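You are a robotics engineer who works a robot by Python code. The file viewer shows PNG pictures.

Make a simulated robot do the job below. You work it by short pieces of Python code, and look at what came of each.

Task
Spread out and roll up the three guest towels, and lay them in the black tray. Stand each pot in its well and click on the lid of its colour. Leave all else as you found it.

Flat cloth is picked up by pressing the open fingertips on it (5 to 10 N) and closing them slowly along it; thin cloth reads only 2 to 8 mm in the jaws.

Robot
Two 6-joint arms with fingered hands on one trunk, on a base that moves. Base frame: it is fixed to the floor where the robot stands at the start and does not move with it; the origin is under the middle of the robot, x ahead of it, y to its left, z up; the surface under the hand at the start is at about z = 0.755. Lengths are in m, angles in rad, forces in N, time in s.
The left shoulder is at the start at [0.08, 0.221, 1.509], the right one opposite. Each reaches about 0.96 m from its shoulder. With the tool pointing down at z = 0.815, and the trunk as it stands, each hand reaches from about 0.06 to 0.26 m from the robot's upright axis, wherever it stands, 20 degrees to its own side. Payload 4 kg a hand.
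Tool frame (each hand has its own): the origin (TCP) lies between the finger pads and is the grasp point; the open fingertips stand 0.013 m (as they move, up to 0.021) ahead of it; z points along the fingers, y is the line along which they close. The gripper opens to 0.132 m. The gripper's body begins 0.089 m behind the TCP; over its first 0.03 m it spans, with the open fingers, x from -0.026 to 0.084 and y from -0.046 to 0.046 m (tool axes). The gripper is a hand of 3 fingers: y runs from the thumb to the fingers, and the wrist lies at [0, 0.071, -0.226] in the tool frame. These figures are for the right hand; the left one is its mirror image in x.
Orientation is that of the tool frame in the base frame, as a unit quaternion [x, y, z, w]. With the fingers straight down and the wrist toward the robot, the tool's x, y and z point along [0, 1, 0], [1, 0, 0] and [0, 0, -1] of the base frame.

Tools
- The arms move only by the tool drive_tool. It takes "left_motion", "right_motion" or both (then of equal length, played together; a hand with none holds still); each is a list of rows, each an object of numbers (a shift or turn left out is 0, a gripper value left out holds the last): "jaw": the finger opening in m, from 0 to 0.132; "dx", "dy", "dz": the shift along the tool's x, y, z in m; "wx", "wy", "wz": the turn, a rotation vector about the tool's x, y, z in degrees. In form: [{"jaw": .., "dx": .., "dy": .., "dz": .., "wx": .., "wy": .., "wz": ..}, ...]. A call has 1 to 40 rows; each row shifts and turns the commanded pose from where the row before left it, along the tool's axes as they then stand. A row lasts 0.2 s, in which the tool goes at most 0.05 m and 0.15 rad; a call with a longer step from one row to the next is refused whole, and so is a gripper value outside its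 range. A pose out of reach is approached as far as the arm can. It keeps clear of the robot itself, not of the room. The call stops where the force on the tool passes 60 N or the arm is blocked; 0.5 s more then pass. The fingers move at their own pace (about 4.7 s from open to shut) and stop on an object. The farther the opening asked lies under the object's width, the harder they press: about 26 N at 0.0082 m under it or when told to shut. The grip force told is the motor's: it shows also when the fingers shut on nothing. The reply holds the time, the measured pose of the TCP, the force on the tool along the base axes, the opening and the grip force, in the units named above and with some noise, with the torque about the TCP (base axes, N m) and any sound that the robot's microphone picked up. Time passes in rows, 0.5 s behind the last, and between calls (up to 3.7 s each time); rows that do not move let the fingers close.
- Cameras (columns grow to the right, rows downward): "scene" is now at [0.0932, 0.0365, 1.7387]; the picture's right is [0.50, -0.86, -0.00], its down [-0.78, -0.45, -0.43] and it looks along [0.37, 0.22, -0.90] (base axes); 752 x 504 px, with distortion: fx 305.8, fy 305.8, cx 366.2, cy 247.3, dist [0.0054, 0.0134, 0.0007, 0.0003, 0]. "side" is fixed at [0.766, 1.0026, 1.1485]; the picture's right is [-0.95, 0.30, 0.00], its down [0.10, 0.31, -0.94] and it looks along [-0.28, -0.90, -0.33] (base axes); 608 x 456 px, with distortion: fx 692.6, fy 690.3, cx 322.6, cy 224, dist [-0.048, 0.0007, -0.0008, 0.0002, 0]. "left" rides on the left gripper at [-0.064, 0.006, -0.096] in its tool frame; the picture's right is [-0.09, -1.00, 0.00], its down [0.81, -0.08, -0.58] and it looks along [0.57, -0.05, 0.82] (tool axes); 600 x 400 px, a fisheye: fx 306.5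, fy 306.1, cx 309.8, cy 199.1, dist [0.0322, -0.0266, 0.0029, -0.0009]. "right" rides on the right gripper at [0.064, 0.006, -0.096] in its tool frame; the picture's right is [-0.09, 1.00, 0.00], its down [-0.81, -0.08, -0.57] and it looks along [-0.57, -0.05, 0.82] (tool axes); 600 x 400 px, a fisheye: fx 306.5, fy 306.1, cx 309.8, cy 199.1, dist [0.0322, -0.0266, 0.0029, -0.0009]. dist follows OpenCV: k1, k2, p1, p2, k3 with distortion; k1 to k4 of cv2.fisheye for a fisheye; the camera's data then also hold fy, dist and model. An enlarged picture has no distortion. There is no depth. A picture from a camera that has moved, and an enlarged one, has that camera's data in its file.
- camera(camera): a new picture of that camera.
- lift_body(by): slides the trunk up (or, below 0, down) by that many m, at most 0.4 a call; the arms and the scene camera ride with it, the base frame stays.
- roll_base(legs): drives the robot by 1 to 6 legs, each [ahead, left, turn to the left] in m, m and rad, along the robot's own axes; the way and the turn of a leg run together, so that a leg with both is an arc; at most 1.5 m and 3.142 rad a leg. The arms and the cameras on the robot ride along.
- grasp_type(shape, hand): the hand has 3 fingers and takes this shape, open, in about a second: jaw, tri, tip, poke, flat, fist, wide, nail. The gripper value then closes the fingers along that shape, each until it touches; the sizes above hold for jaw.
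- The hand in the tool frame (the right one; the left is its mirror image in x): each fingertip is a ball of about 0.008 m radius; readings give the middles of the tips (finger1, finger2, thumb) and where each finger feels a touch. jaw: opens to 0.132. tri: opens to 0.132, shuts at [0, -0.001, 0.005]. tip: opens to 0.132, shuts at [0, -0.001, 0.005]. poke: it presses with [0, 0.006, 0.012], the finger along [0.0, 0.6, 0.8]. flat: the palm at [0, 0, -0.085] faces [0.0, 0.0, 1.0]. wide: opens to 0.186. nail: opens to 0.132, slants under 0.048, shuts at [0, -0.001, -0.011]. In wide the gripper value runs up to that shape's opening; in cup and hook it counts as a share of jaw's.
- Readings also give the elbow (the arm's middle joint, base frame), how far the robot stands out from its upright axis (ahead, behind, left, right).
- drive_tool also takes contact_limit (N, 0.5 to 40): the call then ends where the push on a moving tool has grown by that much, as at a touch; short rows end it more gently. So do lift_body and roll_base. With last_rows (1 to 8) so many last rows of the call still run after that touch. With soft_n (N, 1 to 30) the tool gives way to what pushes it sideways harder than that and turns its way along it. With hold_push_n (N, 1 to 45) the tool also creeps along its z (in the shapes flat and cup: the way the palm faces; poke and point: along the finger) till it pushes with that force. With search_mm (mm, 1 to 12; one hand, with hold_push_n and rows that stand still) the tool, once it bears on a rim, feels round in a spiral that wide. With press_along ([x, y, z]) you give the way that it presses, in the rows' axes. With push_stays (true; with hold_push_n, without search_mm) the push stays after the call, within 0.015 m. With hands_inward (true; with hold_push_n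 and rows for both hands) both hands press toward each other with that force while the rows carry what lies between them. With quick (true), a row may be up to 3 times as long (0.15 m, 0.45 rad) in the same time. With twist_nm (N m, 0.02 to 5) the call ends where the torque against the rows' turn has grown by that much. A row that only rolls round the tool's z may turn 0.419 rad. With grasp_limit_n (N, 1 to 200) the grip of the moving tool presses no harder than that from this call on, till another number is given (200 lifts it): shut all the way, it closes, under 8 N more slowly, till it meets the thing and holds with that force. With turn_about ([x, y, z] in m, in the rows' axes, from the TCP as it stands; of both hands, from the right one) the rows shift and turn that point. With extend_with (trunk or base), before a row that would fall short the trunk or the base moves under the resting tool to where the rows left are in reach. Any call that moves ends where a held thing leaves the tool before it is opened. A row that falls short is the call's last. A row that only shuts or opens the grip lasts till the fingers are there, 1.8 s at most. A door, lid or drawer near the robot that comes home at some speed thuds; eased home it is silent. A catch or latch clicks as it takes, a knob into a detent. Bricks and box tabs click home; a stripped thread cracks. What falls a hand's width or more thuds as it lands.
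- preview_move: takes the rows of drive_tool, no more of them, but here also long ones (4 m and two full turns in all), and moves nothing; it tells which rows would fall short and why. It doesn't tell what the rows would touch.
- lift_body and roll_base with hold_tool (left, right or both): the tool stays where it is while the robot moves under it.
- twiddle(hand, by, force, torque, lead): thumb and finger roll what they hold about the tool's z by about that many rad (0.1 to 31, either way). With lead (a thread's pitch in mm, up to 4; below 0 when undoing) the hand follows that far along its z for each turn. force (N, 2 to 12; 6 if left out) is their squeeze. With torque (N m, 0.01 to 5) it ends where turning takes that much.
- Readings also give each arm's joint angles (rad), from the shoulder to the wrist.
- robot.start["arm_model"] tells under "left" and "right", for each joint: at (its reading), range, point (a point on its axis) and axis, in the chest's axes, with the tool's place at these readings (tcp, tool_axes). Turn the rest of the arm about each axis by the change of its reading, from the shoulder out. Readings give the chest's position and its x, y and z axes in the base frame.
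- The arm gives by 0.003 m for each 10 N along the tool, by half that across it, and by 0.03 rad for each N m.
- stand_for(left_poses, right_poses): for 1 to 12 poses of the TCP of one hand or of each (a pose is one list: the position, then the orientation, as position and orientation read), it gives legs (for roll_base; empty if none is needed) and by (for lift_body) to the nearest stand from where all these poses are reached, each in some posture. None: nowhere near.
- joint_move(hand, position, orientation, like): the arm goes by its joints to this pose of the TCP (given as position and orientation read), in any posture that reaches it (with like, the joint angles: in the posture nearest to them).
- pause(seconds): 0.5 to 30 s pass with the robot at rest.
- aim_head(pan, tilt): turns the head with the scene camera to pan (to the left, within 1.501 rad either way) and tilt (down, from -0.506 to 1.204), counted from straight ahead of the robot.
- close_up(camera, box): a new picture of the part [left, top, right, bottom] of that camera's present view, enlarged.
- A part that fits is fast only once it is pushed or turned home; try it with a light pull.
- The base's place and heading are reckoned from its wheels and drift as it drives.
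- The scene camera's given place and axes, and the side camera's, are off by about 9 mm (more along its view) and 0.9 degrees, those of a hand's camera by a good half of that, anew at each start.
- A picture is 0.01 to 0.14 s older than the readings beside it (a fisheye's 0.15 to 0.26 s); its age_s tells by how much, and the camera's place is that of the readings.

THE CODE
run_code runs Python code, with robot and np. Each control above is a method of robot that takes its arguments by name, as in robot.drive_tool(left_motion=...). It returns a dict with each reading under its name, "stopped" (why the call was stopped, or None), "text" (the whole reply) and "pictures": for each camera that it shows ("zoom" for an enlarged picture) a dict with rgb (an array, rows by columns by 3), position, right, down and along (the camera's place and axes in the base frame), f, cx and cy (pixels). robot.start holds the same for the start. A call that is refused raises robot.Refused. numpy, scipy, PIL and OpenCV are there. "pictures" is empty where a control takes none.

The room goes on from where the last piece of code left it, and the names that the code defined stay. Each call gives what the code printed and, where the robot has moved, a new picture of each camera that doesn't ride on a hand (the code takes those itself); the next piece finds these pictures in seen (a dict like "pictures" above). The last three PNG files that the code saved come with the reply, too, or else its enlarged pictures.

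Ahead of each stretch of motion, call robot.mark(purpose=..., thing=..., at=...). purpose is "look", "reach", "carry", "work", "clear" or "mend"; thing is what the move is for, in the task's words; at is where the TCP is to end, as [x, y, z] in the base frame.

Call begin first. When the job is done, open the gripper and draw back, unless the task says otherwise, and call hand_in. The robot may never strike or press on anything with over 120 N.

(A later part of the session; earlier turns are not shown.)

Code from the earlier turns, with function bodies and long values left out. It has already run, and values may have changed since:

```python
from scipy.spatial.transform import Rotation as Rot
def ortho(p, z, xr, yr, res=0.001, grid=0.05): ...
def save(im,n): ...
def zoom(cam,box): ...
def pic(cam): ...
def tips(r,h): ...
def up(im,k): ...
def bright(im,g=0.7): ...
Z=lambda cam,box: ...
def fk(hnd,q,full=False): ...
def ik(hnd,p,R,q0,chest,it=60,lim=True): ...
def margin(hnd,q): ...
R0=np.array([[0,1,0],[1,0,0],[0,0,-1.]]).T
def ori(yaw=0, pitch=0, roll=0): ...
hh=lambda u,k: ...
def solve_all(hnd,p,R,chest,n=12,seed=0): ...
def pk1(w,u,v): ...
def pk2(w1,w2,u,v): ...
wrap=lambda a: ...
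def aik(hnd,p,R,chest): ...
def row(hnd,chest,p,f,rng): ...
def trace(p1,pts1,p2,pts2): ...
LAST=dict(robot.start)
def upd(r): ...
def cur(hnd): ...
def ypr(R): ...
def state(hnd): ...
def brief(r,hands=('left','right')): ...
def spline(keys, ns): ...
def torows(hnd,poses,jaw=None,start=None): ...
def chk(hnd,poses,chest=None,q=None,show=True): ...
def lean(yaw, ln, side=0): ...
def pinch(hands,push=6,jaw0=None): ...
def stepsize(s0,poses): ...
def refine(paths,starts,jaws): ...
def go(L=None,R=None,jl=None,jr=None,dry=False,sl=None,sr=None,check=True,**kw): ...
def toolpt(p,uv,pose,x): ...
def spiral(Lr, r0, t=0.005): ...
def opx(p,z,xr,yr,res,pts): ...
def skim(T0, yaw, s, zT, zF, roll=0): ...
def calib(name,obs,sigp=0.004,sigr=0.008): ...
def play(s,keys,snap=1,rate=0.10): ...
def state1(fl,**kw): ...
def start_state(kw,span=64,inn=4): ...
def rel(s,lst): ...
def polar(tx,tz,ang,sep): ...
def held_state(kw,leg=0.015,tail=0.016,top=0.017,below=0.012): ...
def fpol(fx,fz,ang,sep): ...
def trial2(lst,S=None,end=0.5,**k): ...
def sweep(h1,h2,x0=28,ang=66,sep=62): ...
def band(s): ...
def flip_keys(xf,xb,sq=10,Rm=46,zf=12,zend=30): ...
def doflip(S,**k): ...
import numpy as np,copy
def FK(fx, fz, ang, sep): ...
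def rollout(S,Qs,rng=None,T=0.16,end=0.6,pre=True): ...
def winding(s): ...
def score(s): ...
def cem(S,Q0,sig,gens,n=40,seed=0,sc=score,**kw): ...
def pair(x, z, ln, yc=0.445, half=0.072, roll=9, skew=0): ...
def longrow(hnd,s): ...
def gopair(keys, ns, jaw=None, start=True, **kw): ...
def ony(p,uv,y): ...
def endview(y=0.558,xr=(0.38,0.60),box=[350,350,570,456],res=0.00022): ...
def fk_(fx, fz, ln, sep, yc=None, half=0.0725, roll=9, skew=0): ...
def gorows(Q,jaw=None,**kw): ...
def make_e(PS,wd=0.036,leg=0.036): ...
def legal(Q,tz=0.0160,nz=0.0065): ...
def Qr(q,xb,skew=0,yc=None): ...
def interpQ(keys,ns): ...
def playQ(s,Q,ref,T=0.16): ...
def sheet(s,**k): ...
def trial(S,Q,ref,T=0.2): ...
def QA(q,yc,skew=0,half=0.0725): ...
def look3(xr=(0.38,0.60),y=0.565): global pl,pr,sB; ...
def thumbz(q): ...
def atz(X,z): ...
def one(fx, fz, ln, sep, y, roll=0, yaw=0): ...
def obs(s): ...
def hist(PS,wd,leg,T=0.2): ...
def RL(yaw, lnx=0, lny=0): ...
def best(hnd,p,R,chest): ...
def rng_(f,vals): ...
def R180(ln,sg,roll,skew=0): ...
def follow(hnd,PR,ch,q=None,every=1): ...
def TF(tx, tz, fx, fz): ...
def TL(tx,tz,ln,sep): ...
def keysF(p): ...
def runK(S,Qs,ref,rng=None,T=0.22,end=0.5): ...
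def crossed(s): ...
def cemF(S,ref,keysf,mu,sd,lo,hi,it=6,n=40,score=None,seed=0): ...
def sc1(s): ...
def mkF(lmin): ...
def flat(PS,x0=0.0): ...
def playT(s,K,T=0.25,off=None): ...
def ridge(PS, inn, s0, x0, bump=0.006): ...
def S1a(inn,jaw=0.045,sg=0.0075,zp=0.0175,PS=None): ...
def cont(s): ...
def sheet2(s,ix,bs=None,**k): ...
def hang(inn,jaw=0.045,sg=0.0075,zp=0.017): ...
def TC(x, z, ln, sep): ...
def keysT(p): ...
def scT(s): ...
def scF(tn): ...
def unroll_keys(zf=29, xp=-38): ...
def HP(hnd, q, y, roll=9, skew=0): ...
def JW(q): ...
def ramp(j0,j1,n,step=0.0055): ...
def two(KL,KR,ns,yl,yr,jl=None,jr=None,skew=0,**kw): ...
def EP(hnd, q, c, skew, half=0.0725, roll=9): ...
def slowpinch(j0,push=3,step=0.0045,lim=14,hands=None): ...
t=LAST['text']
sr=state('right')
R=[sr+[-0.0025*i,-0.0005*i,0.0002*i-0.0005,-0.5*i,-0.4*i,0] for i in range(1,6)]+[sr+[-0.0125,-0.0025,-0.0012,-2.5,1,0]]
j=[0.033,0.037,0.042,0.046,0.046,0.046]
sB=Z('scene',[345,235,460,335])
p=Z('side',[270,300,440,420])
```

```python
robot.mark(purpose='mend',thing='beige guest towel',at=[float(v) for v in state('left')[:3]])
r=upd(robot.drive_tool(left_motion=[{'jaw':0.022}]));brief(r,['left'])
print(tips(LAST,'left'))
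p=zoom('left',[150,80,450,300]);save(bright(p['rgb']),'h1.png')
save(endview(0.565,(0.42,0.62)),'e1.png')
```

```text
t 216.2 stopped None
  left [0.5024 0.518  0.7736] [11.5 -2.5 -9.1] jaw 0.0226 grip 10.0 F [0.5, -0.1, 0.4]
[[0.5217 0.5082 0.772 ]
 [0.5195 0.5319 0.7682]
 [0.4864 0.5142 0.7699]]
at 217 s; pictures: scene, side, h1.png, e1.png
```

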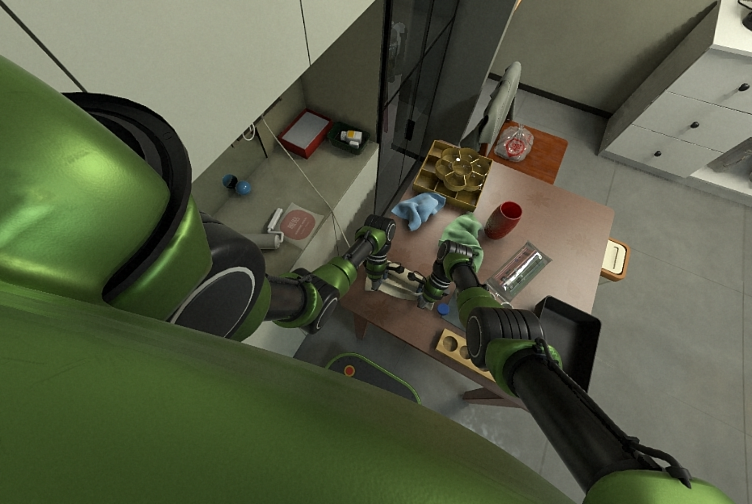

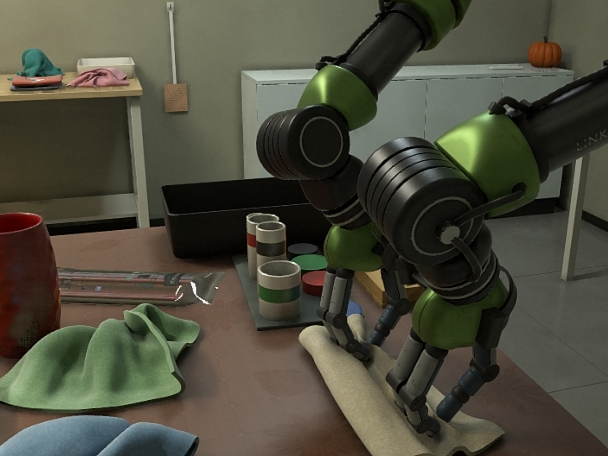

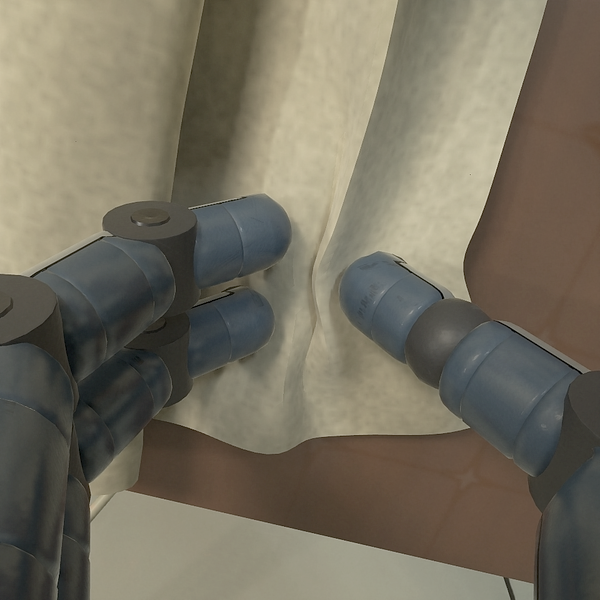

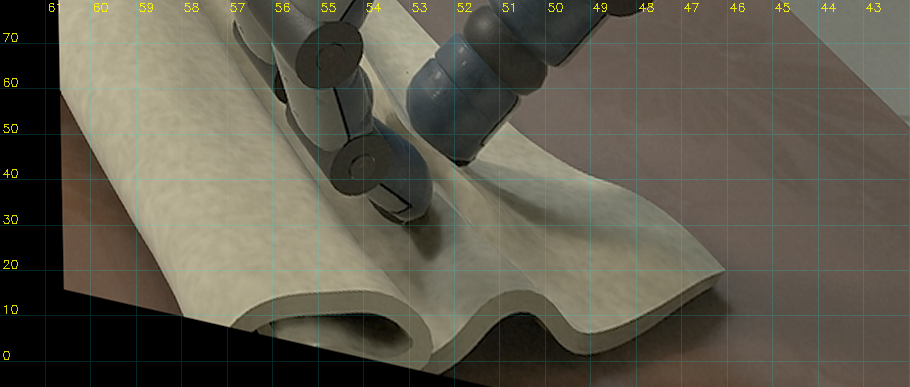

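```python
sl=state('left')
L=[sl+[0,0,0.004,-1,0,0],sl+[0,0,0.007,-2,0,0],sl+[0,0,0.008,-3,0,0],sl+[0,0,0.008,-3,0,0]]
robot.mark(purpose='mend',thing='beige guest towel',at=[float(v) for v in L[-1][:3]])
go(L,None,[0.028,0.034,0.04,0.04],None)
print(tips(LAST,'left'))
p=zoom('left',[150,80,450,300]);save(bright(p['rgb']),'h1.png')
save(endview(0.565,(0.42,0.62)),'e1.png')
sB=Z('scene',[345,235,460,335]);save(ortho(sB,0.76,(0.42,0.64),(0.30,0.60),0.0004,0.02),'o1.png')
```

```text
t 217.7 stopped None
  left [0.5019 0.5188 0.78  ] [ 8.5 -2.4 -9.1] jaw 0.0397 grip 0.0 F [0.8, -0.1, -0.4]
[[0.5298 0.5107 0.7786]
 [0.5282 0.534  0.7742]
 [0.4726 0.5139 0.7754]]
at 218 s; pictures: scene, side, h1.png, e1.png, o1.png
```

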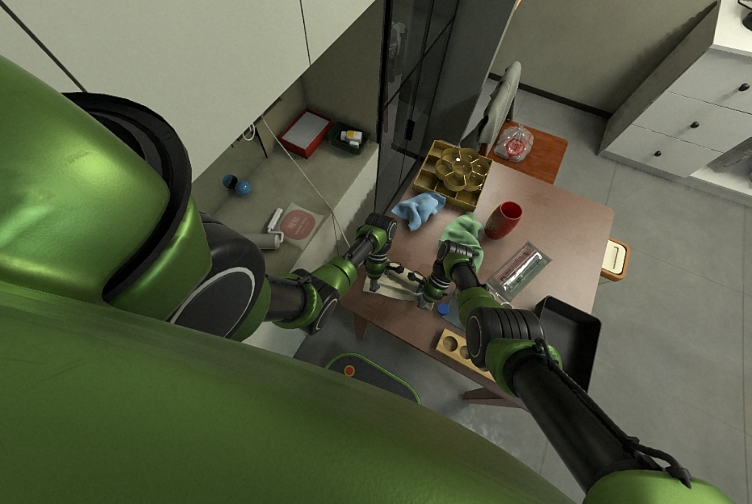

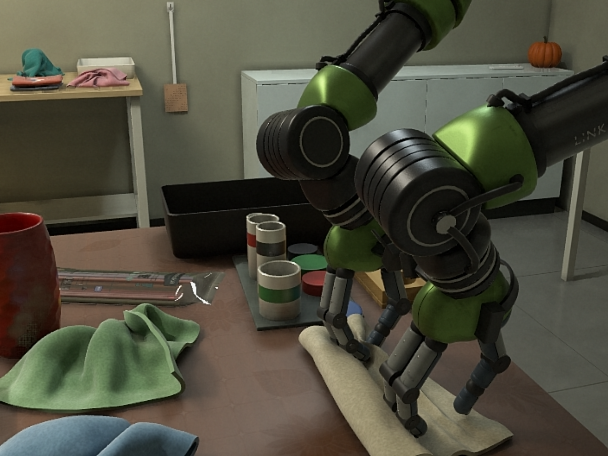

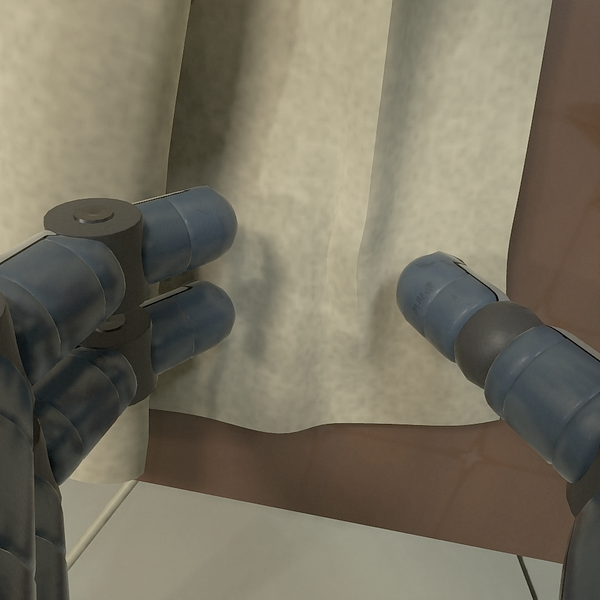

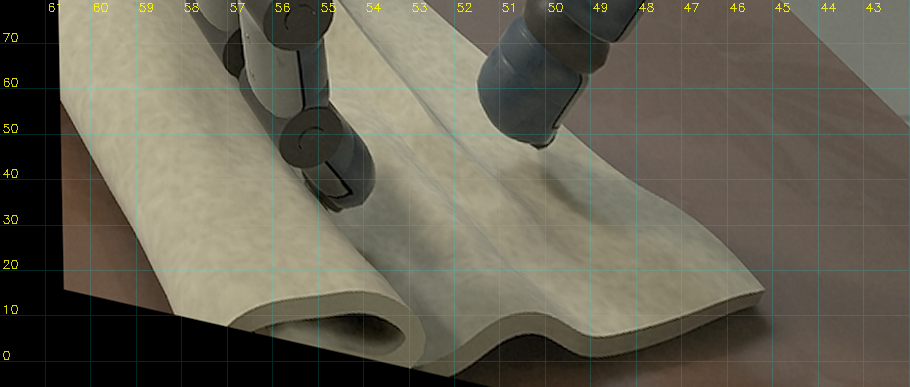

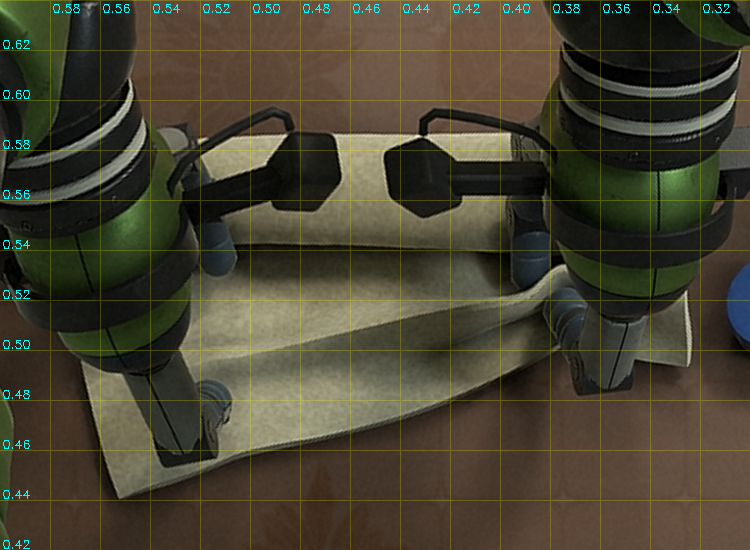

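```python
def LP(tx,fx,z,ln=2.5,roll=4.5,yaw=10,y=0.517):
    a=np.radians(yaw);x=(tx+fx)/2e3
    return np.r_[x,y,z,ypr(Rot.from_euler('z',yaw,degrees=True).as_matrix()@Rot.from_euler('y',-ln,degrees=True).as_matrix()@Rot.from_euler('x',-roll,degrees=True).as_matrix()@R0)]
L=[LP(469,529,0.780,2.5,7.5),LP(466,529,0.778,2.5,5.5),LP(465,529,0.775),LP(465,529,0.7728)]+[LP(465+3*i,529-1.7*i,0.7728) for i in range(1,7)]
j=[0.045,0.048,0.048,0.048]+[0.048-0.0045*i for i in range(1,7)]
robot.mark(purpose='reach',thing='beige guest towel',at=[float(v) for v in L[-1][:3]])
go(L,None,j,None)
print(tips(LAST,'left'))
p=zoom('left',[150,80,450,300]);save(bright(p['rgb']),'h1.png')
save(endview(0.565,(0.42,0.62)),'e1.png')
```

```text
t 221.5 stopped None
  left [0.5009 0.5163 0.7731] [ 9.8 -2.5 -4.4] jaw 0.0158 grip 1.1 F [0.5, -0.3, 0.6]
[[0.5179 0.5072 0.7696]
 [0.5132 0.5299 0.7694]
 [0.4885 0.5132 0.7699]]
at 222 s; pictures: scene, side, h1.png, e1.png
```

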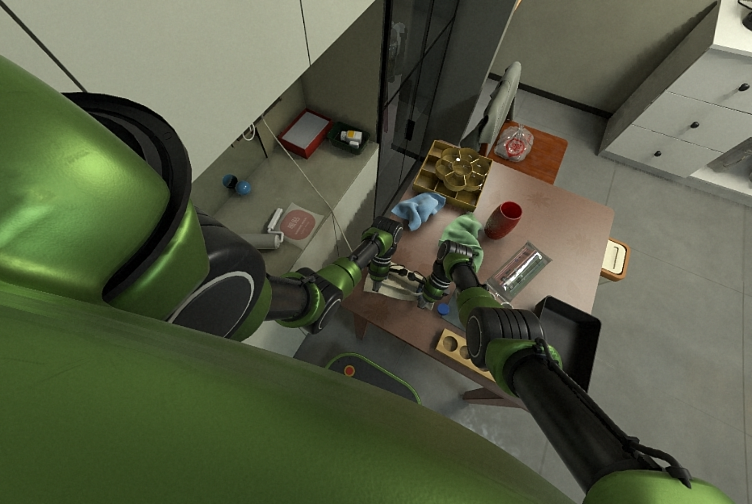

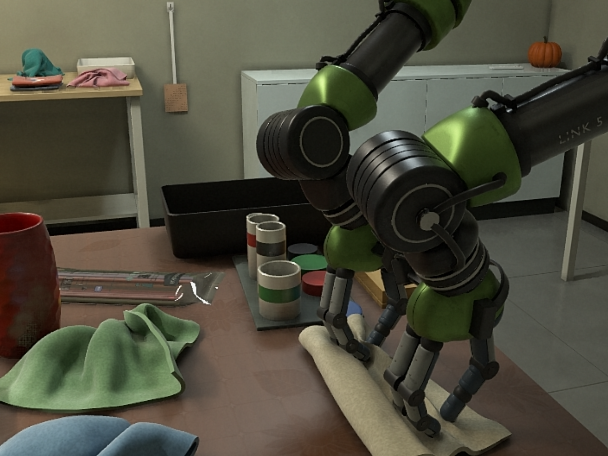

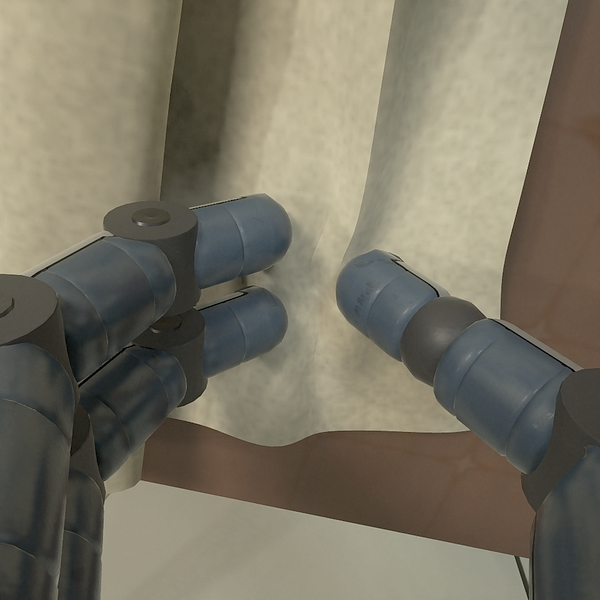

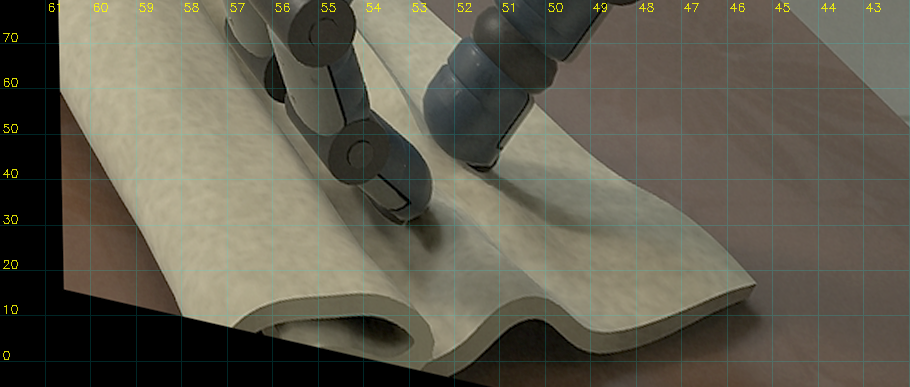

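```python
L=[LP(483,516,0.7745,0.5),LP(477,516,0.7755,0.5),LP(471,516,0.776,1),LP(466,516,0.776,3),LP(465,516,0.7745,6),LP(465,516,0.773,6)]
j=[0.021,0.027,0.033,0.037,0.037,0.037]
robot.mark(purpose='reach',thing='beige guest towel',at=[float(v) for v in L[-1][:3]])
go(L,None,j,None)
print(tips(LAST,'left'))
j0=LAST['left_grip_width']
rows=[{'dz':0.0}]*2+[{'jaw':float(j0-0.0045*i),'dy':0.002} for i in range(1,5)]
r=upd(robot.drive_tool(left_motion=rows,hold_push_n=3));brief(r,['left'])
print(tips(LAST,'left'))
p=zoom('left',[150,80,450,300]);save(bright(p['rgb']),'h1.png')
save(endview(0.565,(0.42,0.62)),'e1.png')
```

```text
t 223.1 stopped None
  left [0.4902 0.5173 0.7738] [ 9.8 -5.9 -4.3] jaw 0.0372 grip 0.2 F [0.2, -0.4, 3.6]
[[0.5181 0.5088 0.772 ]
 [0.5144 0.5335 0.7713]
 [0.4652 0.5122 0.7679]]
t 225.0 stopped None
  left [0.4978 0.5185 0.7736] [ 9.8 -6.  -4.3] jaw 0.0167 grip 6.6 F [0.2, 0.0, 0.2]
[[0.509  0.5079 0.7733]
 [0.5046 0.5318 0.7719]
 [0.4905 0.5178 0.7737]]
at 225 s; pictures: scene, side, h1.png, e1.png
```

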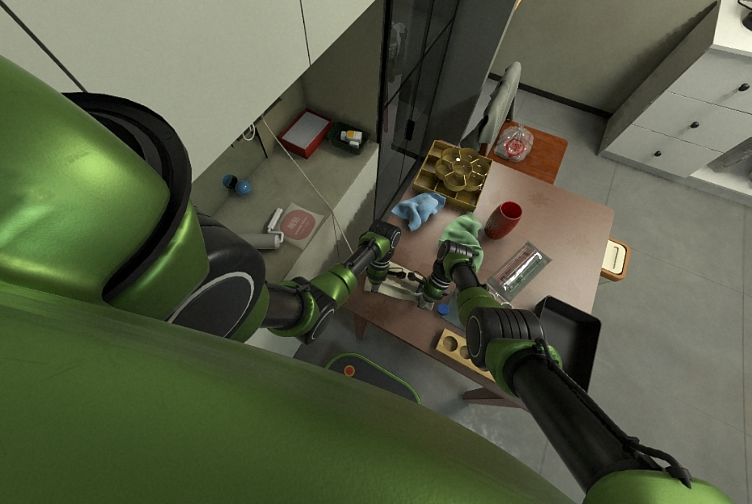

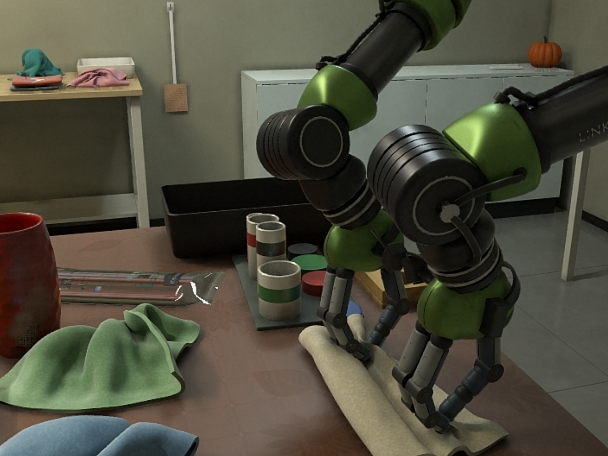

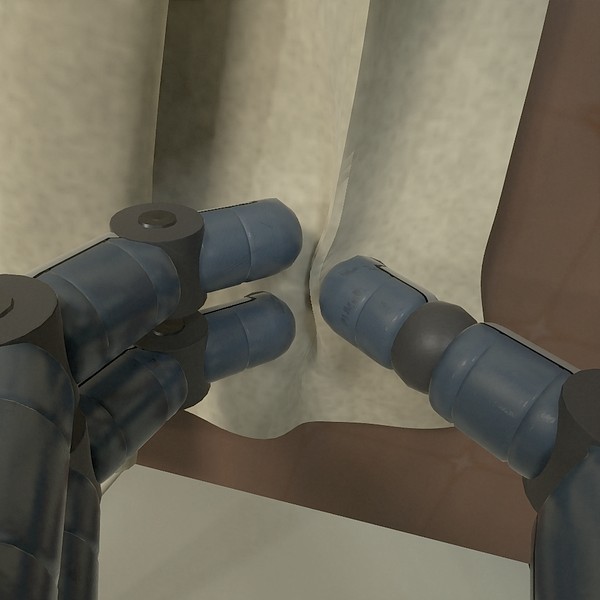

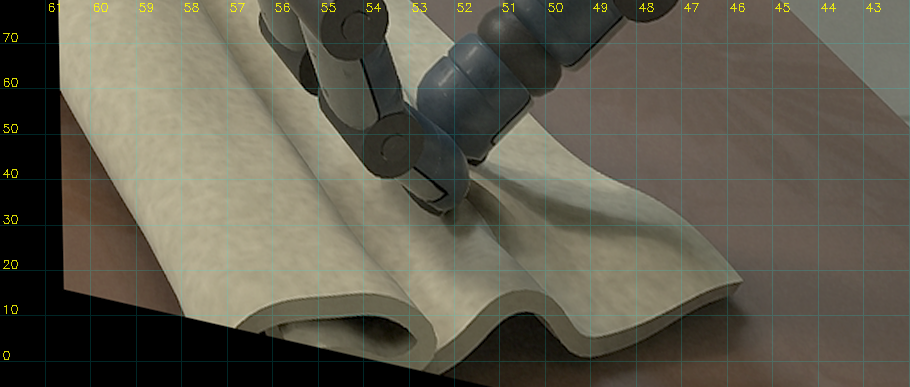

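```python
L=[LP(487,511,0.776,5),LP(478,516,0.779,4),LP(470,520,0.780,4),LP(462,524,0.780,4),LP(455,527,0.780,4),LP(451,529,0.779,4)]
j=[0.03,0.04,0.05,0.0615,0.0615,0.0615]
robot.mark(purpose='mend',thing='beige guest towel',at=[float(v) for v in L[-1][:3]])
go(L+[L[-1]]*2,None,j+[0.0615]*2,None)
print(tips(LAST,'left'))
p=zoom('left',[150,80,450,300]);save(bright(p['rgb']),'h1.png')
save(endview(0.565,(0.42,0.62)),'e1.png')
sB=Z('scene',[345,235,460,335]);save(ortho(sB,0.76,(0.42,0.64),(0.30,0.60),0.0004,0.02),'o1.png')
```

```text
t 226.7 stopped None
  left [0.4907 0.5169 0.7793] [10.3 -4.  -4.9] jaw 0.0608 grip 0.1 F [0.7, -0.5, 0.1]
[[0.5311 0.5112 0.778 ]
 [0.526  0.5359 0.7757]
 [0.4533 0.5097 0.7723]]
at 227 s; pictures: scene, side, h1.png, e1.png, o1.png
```

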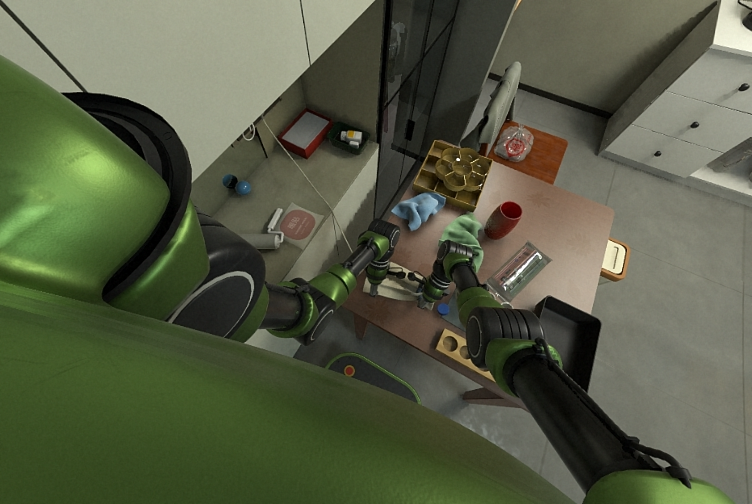

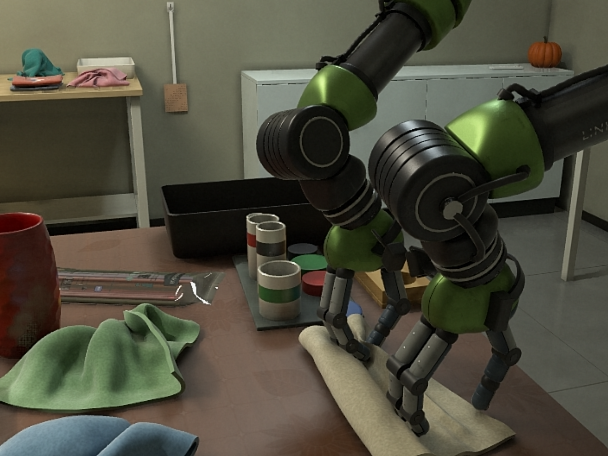

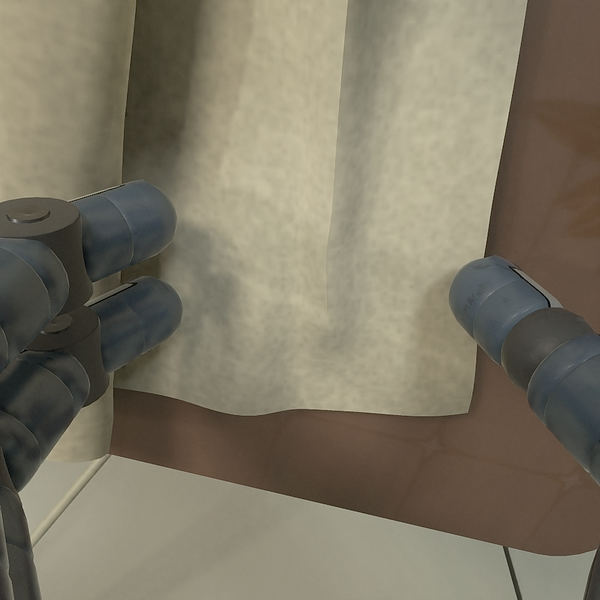

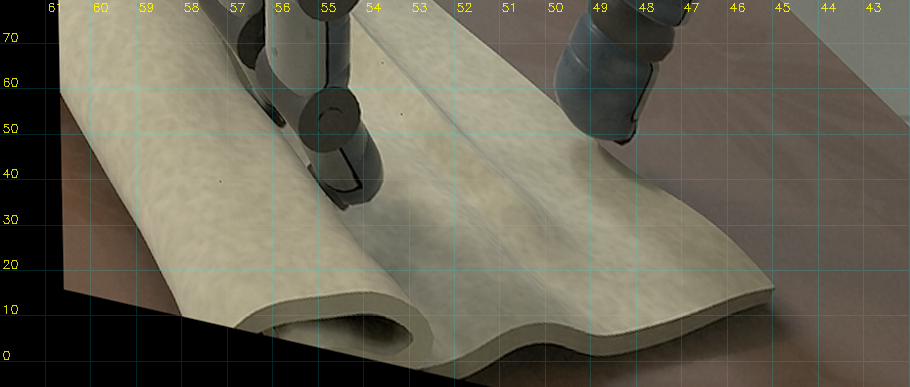

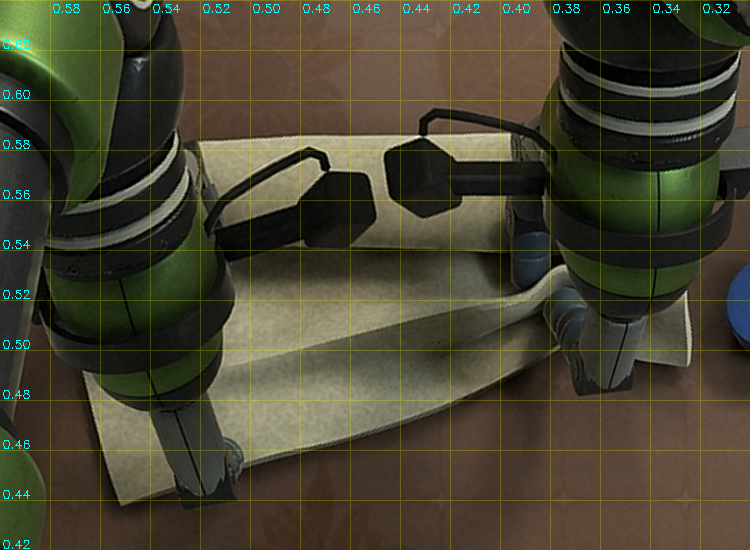

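```python
L=[LP(448,524,0.777,5,5.5),LP(444,520,0.7745,6,6.2),LP(444,520,0.7725,6.5,6.5)]
robot.mark(purpose='reach',thing='beige guest towel',at=[float(v) for v in L[-1][:3]])
go(L,None,None,None)
print(tips(LAST,'left'))
j0=0.061
rows=[{'dz':0.0}]*2+[{'jaw':float(j0-0.0045*i),'wx':-0.8,'dy':0.0012} for i in range(1,9)]
r=upd(robot.drive_tool(left_motion=rows,hold_push_n=3));brief(r,['left'])
print(tips(LAST,'left'))
p=zoom('left',[150,80,450,300]);save(bright(p['rgb']),'h1.png')
save(endview(0.565,(0.42,0.62)),'e1.png')
```

```text
t 228.0 stopped None
  left [0.4818 0.5172 0.774 ] [ 9.9 -6.1 -6.2] jaw 0.0605 grip 0.0 F [1.2, 0.6, 4.6]
[[0.5221 0.511  0.7744]
 [0.5174 0.5358 0.7716]
 [0.4446 0.5103 0.7655]]
t 230.7 stopped None
  left [0.4909 0.5192 0.7751] [ 10.7 -12.6  -6.3] jaw 0.0183 grip 3.5 F [0.2, -0.3, 0.0]
[[0.5062 0.5094 0.7762]
 [0.5035 0.533  0.7729]
 [0.4797 0.5171 0.7716]]
at 231 s; pictures: scene, side, h1.png, e1.png
```

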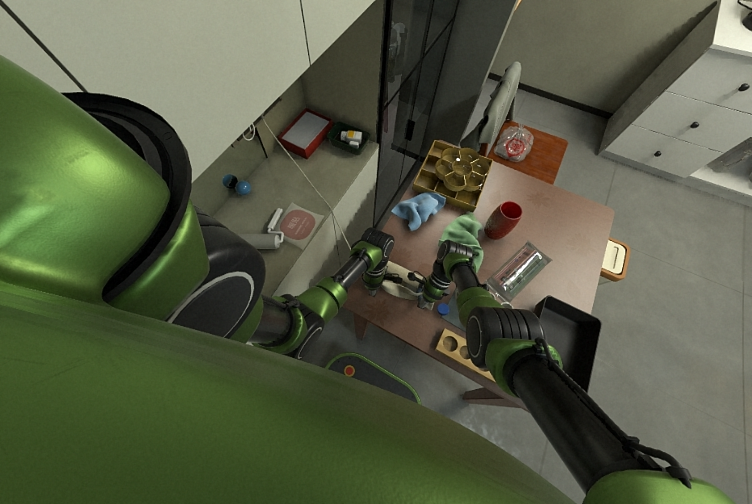

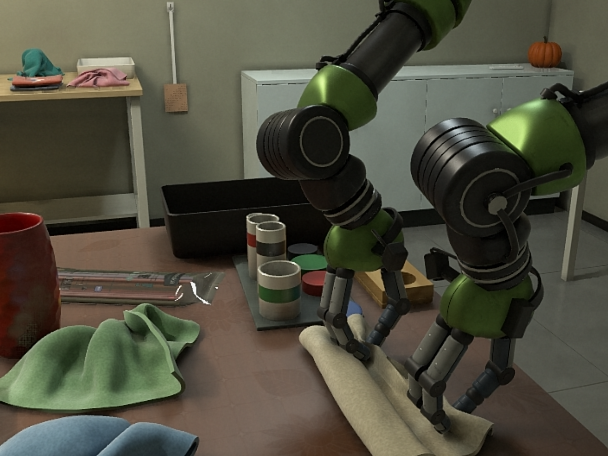

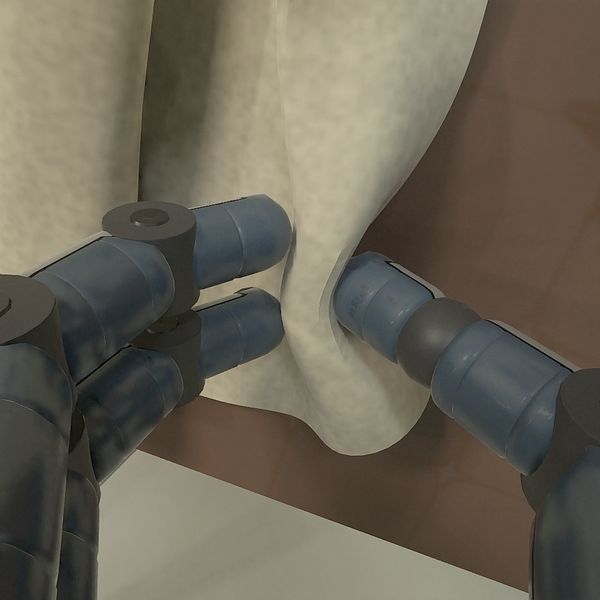

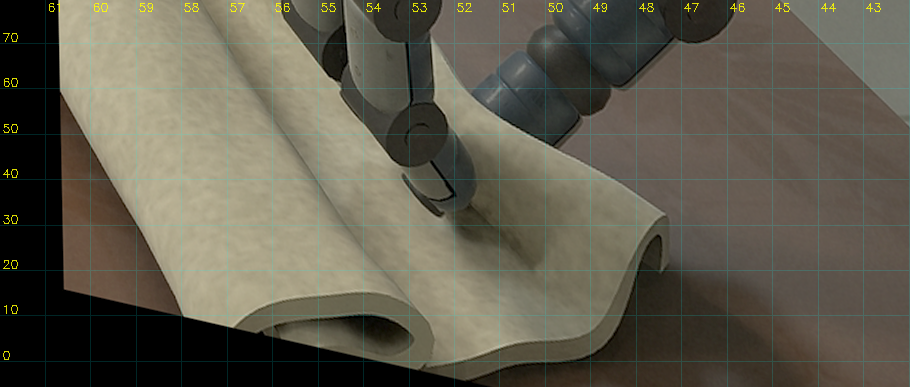

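```python
robot.mark(purpose='reach',thing='beige guest towel',at=[float(v) for v in state('left')[:3]])
r=upd(robot.drive_tool(left_motion=[{'jaw':0.0}],grasp_limit_n=14));brief(r,['left'])
YC=0.449
robot.mark(purpose='work',thing='beige guest towel',at=[0.44,0.376,0.99])
gopair([(0.503,0.81,12,0.447,0.073,9,8),(0.485,0.90,27,0.448,0.073,9,3),(0.445,0.99,38,YC,0.073,9,0)],[2,3,4])
save(up(bright(Z('side',[330,130,608,456])['rgb']),1.4),'e1.png')
pl=pic('left');pr=pic('right');save(np.hstack([bright(pl['rgb']),bright(pr['rgb'])]),'h1.png')
```

```text
t 231.9 stopped None
  left [0.4905 0.5189 0.7746] [ 10.7 -12.7  -6.4] jaw 0.0112 grip 14.2 F [0.1, 0.0, 0.3]
t 234.6 stopped None
  left [0.4445 0.5224 0.9902] [  0.  -38.3  -9. ] jaw 0.0112 grip 13.5 F [1.1, -1.8, 0.0]
  right [0.4443 0.3747 0.9905] [ -0.1 -37.9   9.3] jaw 0.0084 grip 14.3 F [-0.4, 0.7, 0.1]
at 237 s; pictures: scene, side, e1.png, h1.png
```

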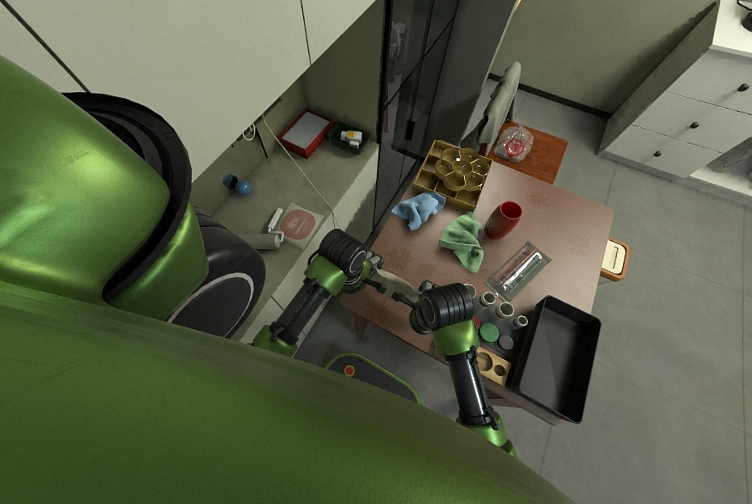

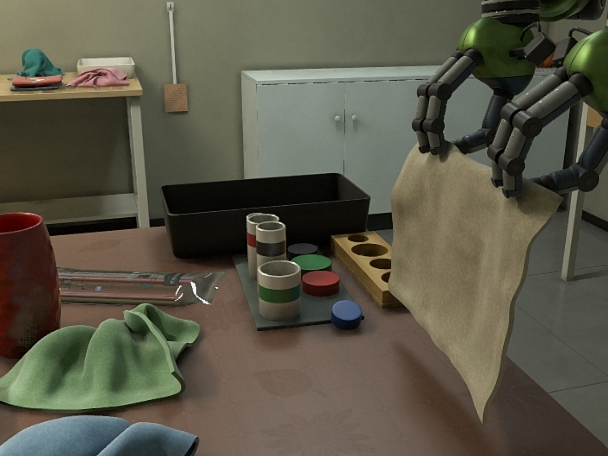

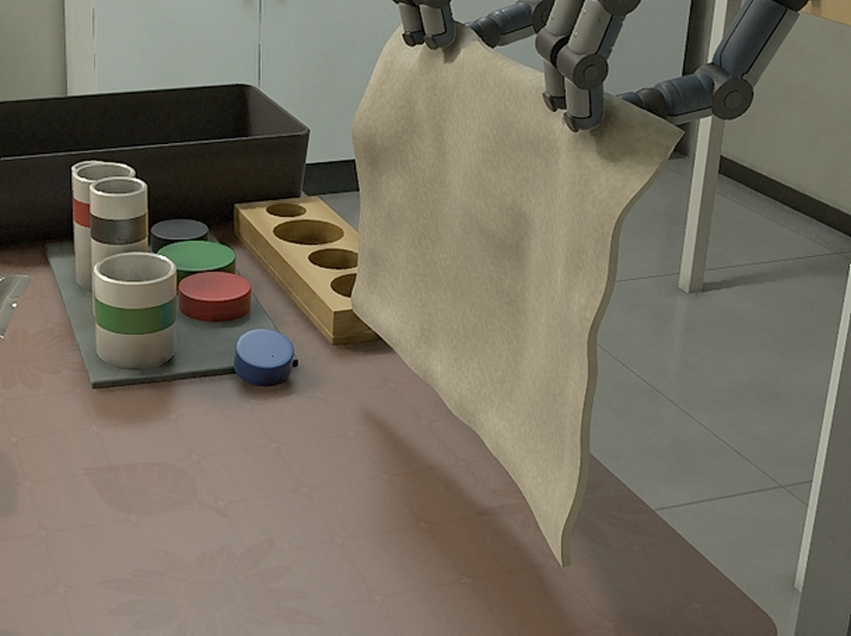

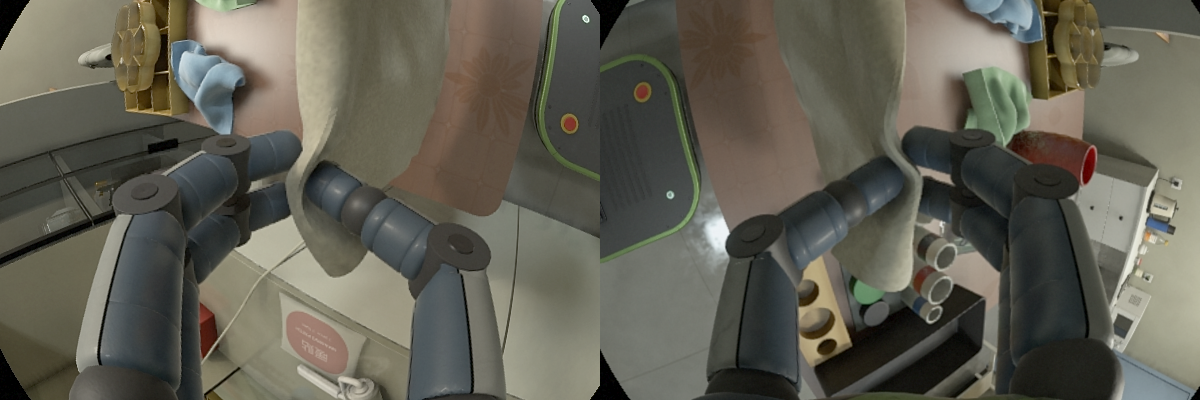

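```python
p=zoom('left',[220,0,520,300]);a=bright(p['rgb']);p2=zoom('right',[100,0,400,300]);save(np.hstack([a,bright(p2['rgb'])]),'h1.png')
sB=Z('scene',[345,240,455,325]);save(ortho(sB,0.985,(0.36,0.50),(0.30,0.60),0.0003,0.02),'o1.png')
p=Z('side',[440,120,590,250]);save(up(bright(p['rgb']),1.3),'e1.png')
```

```text
at 238 s; pictures: h1.png, o1.png, e1.png
```

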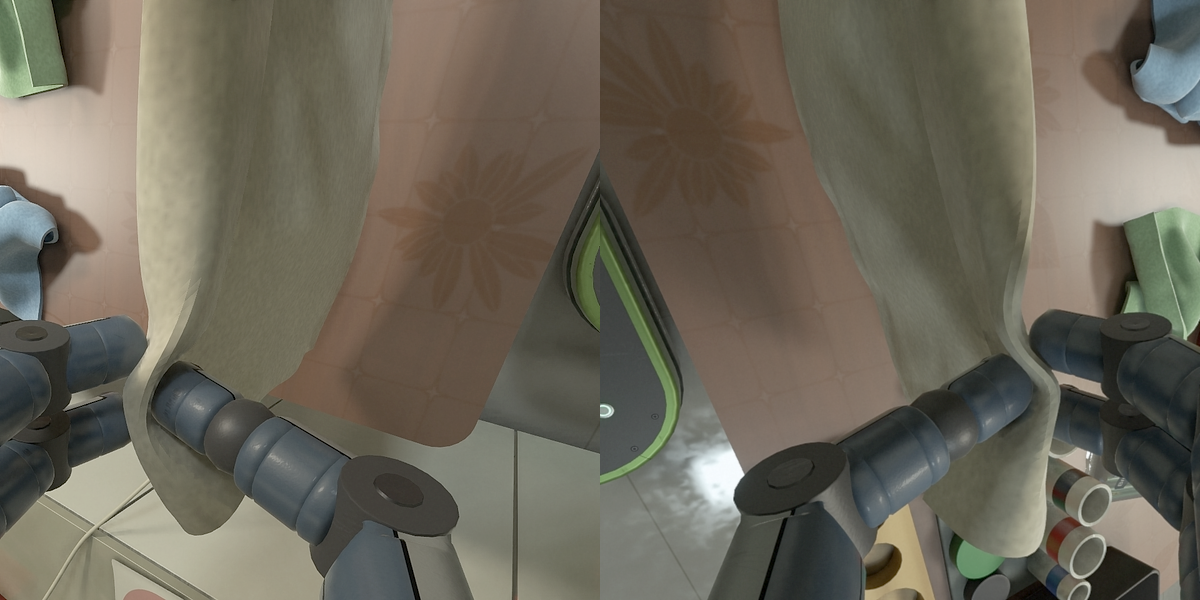

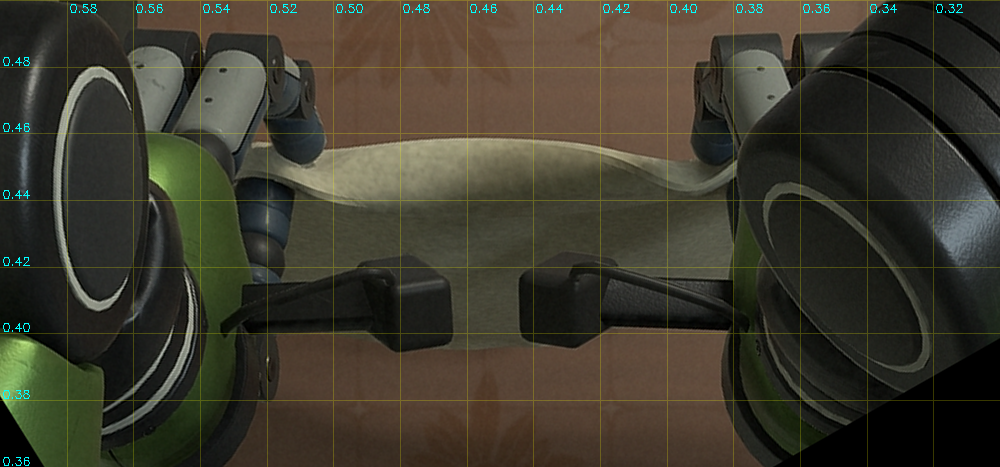

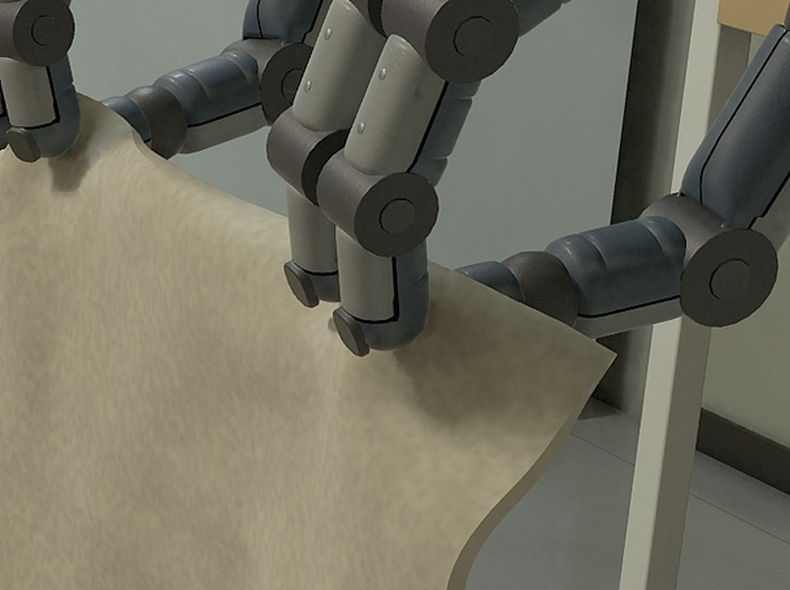

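```python
K=[(0.56,0.995,36),(0.622,0.978,33),(0.602,0.932,30),(0.538,0.862,24),(0.478,0.806,14),(0.448,0.779,7)]
robot.mark(purpose='mend',thing='beige guest towel',at=[0.448,0.522,0.779])
gopair([k+(YC,0.073,9,0) for k in K],[3,3,2,3,3,2])
sB=Z('scene',[345,225,470,335]);save(ortho(sB,0.76,(0.36,0.70),(0.28,0.62),0.0005,0.02),'o1.png')
pl=pic('left');pr=pic('right');save(np.hstack([bright(pl['rgb']),bright(pr['rgb'])]),'h1.png')
```

```text
t 241.7 stopped None
  left [0.4475 0.5213 0.7794] [-0.2 -6.6 -9. ] jaw 0.0112 grip 14.0 F [1.2, -0.4, -0.1]
  right [0.4479 0.3764 0.7791] [ 0.2 -6.9  8.8] jaw 0.0081 grip 14.7 F [0.6, 0.3, 0.8]
at 242 s; pictures: scene, side, o1.png, h1.png
```

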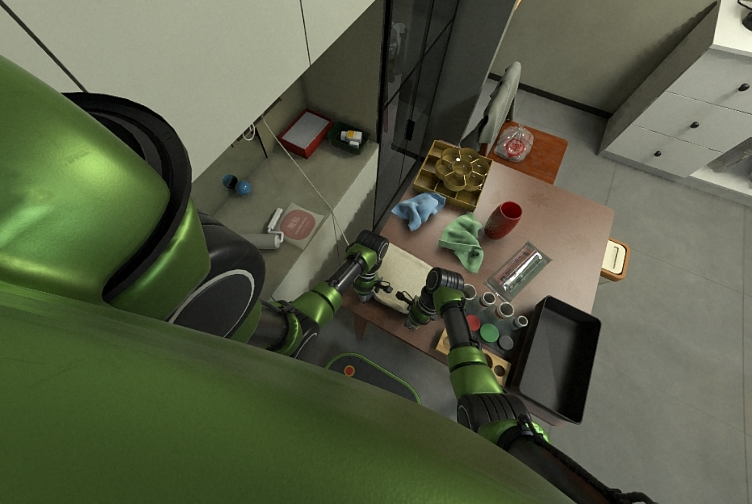

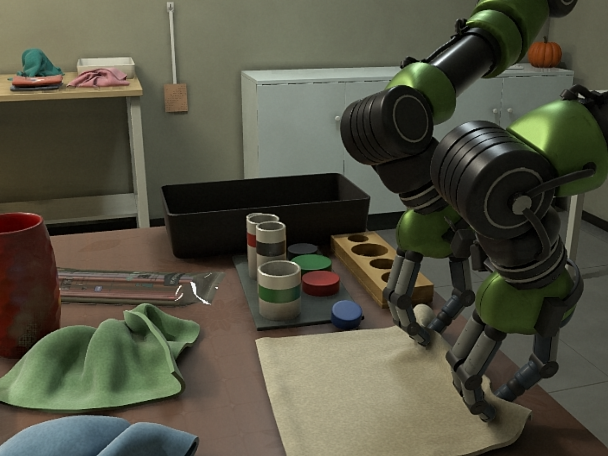

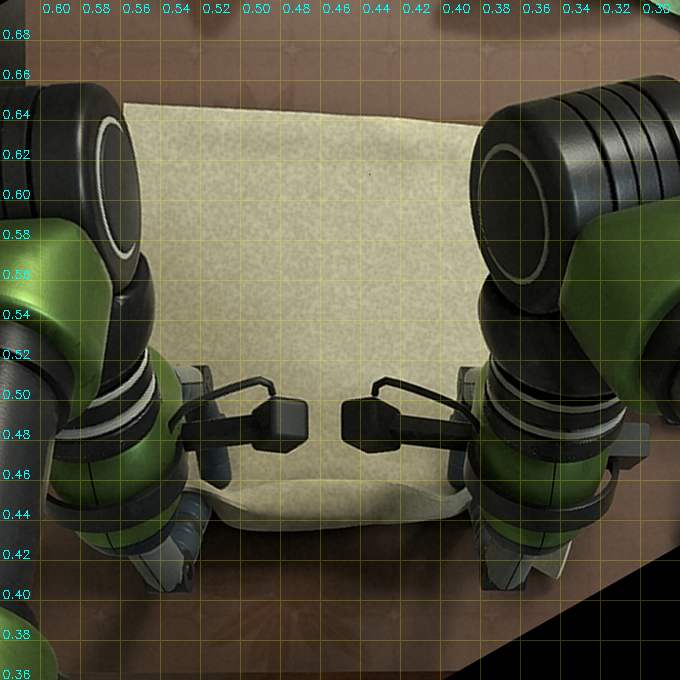

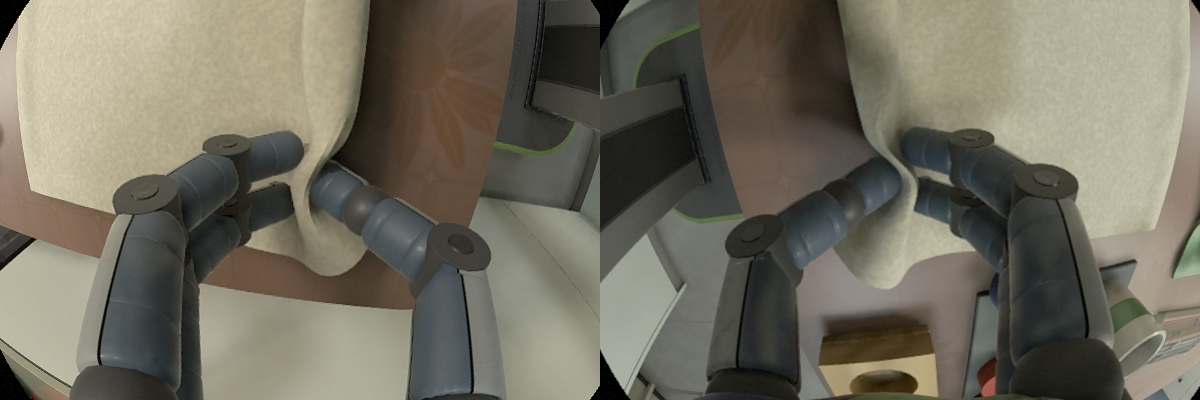

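```python
def LP0(tx,fx,z,ln,roll=8,y=0.519): return LP(tx,fx,z,ln,roll,0,y)
n=12
L=[LP0(439-(439-391)*i/n,456+(482-456)*i/n,0.7795+0.0015*min(i,2)/2,6.6-2.6*i/n) for i in range(1,n+1)]
j=[0.011+(0.0745-0.011)*i/n for i in range(1,n+1)]
robot.mark(purpose='reach',thing='beige guest towel',at=[float(v) for v in L[-1][:3]])
go(L,None,j,None)
print(tips(LAST,'left'))
p=zoom('left',[150,80,450,300]);save(bright(p['rgb']),'h1.png')
save(endview(0.56,(0.38,0.58)),'e1.png')
sB=Z('scene',[345,235,460,335]);save(ortho(sB,0.76,(0.36,0.54),(0.30,0.60),0.0004,0.02),'o1.png')
```

```text
t 244.6 stopped None
  left [0.4365 0.5196 0.7809] [ 0.2 -4.1 -8.2] jaw 0.0744 grip 0.1 F [1.1, -0.6, -0.1]
[[0.4821 0.5069 0.7811]
 [0.4815 0.531  0.7774]
 [0.3909 0.5188 0.7738]]
at 245 s; pictures: scene, side, h1.png, e1.png, o1.png
```

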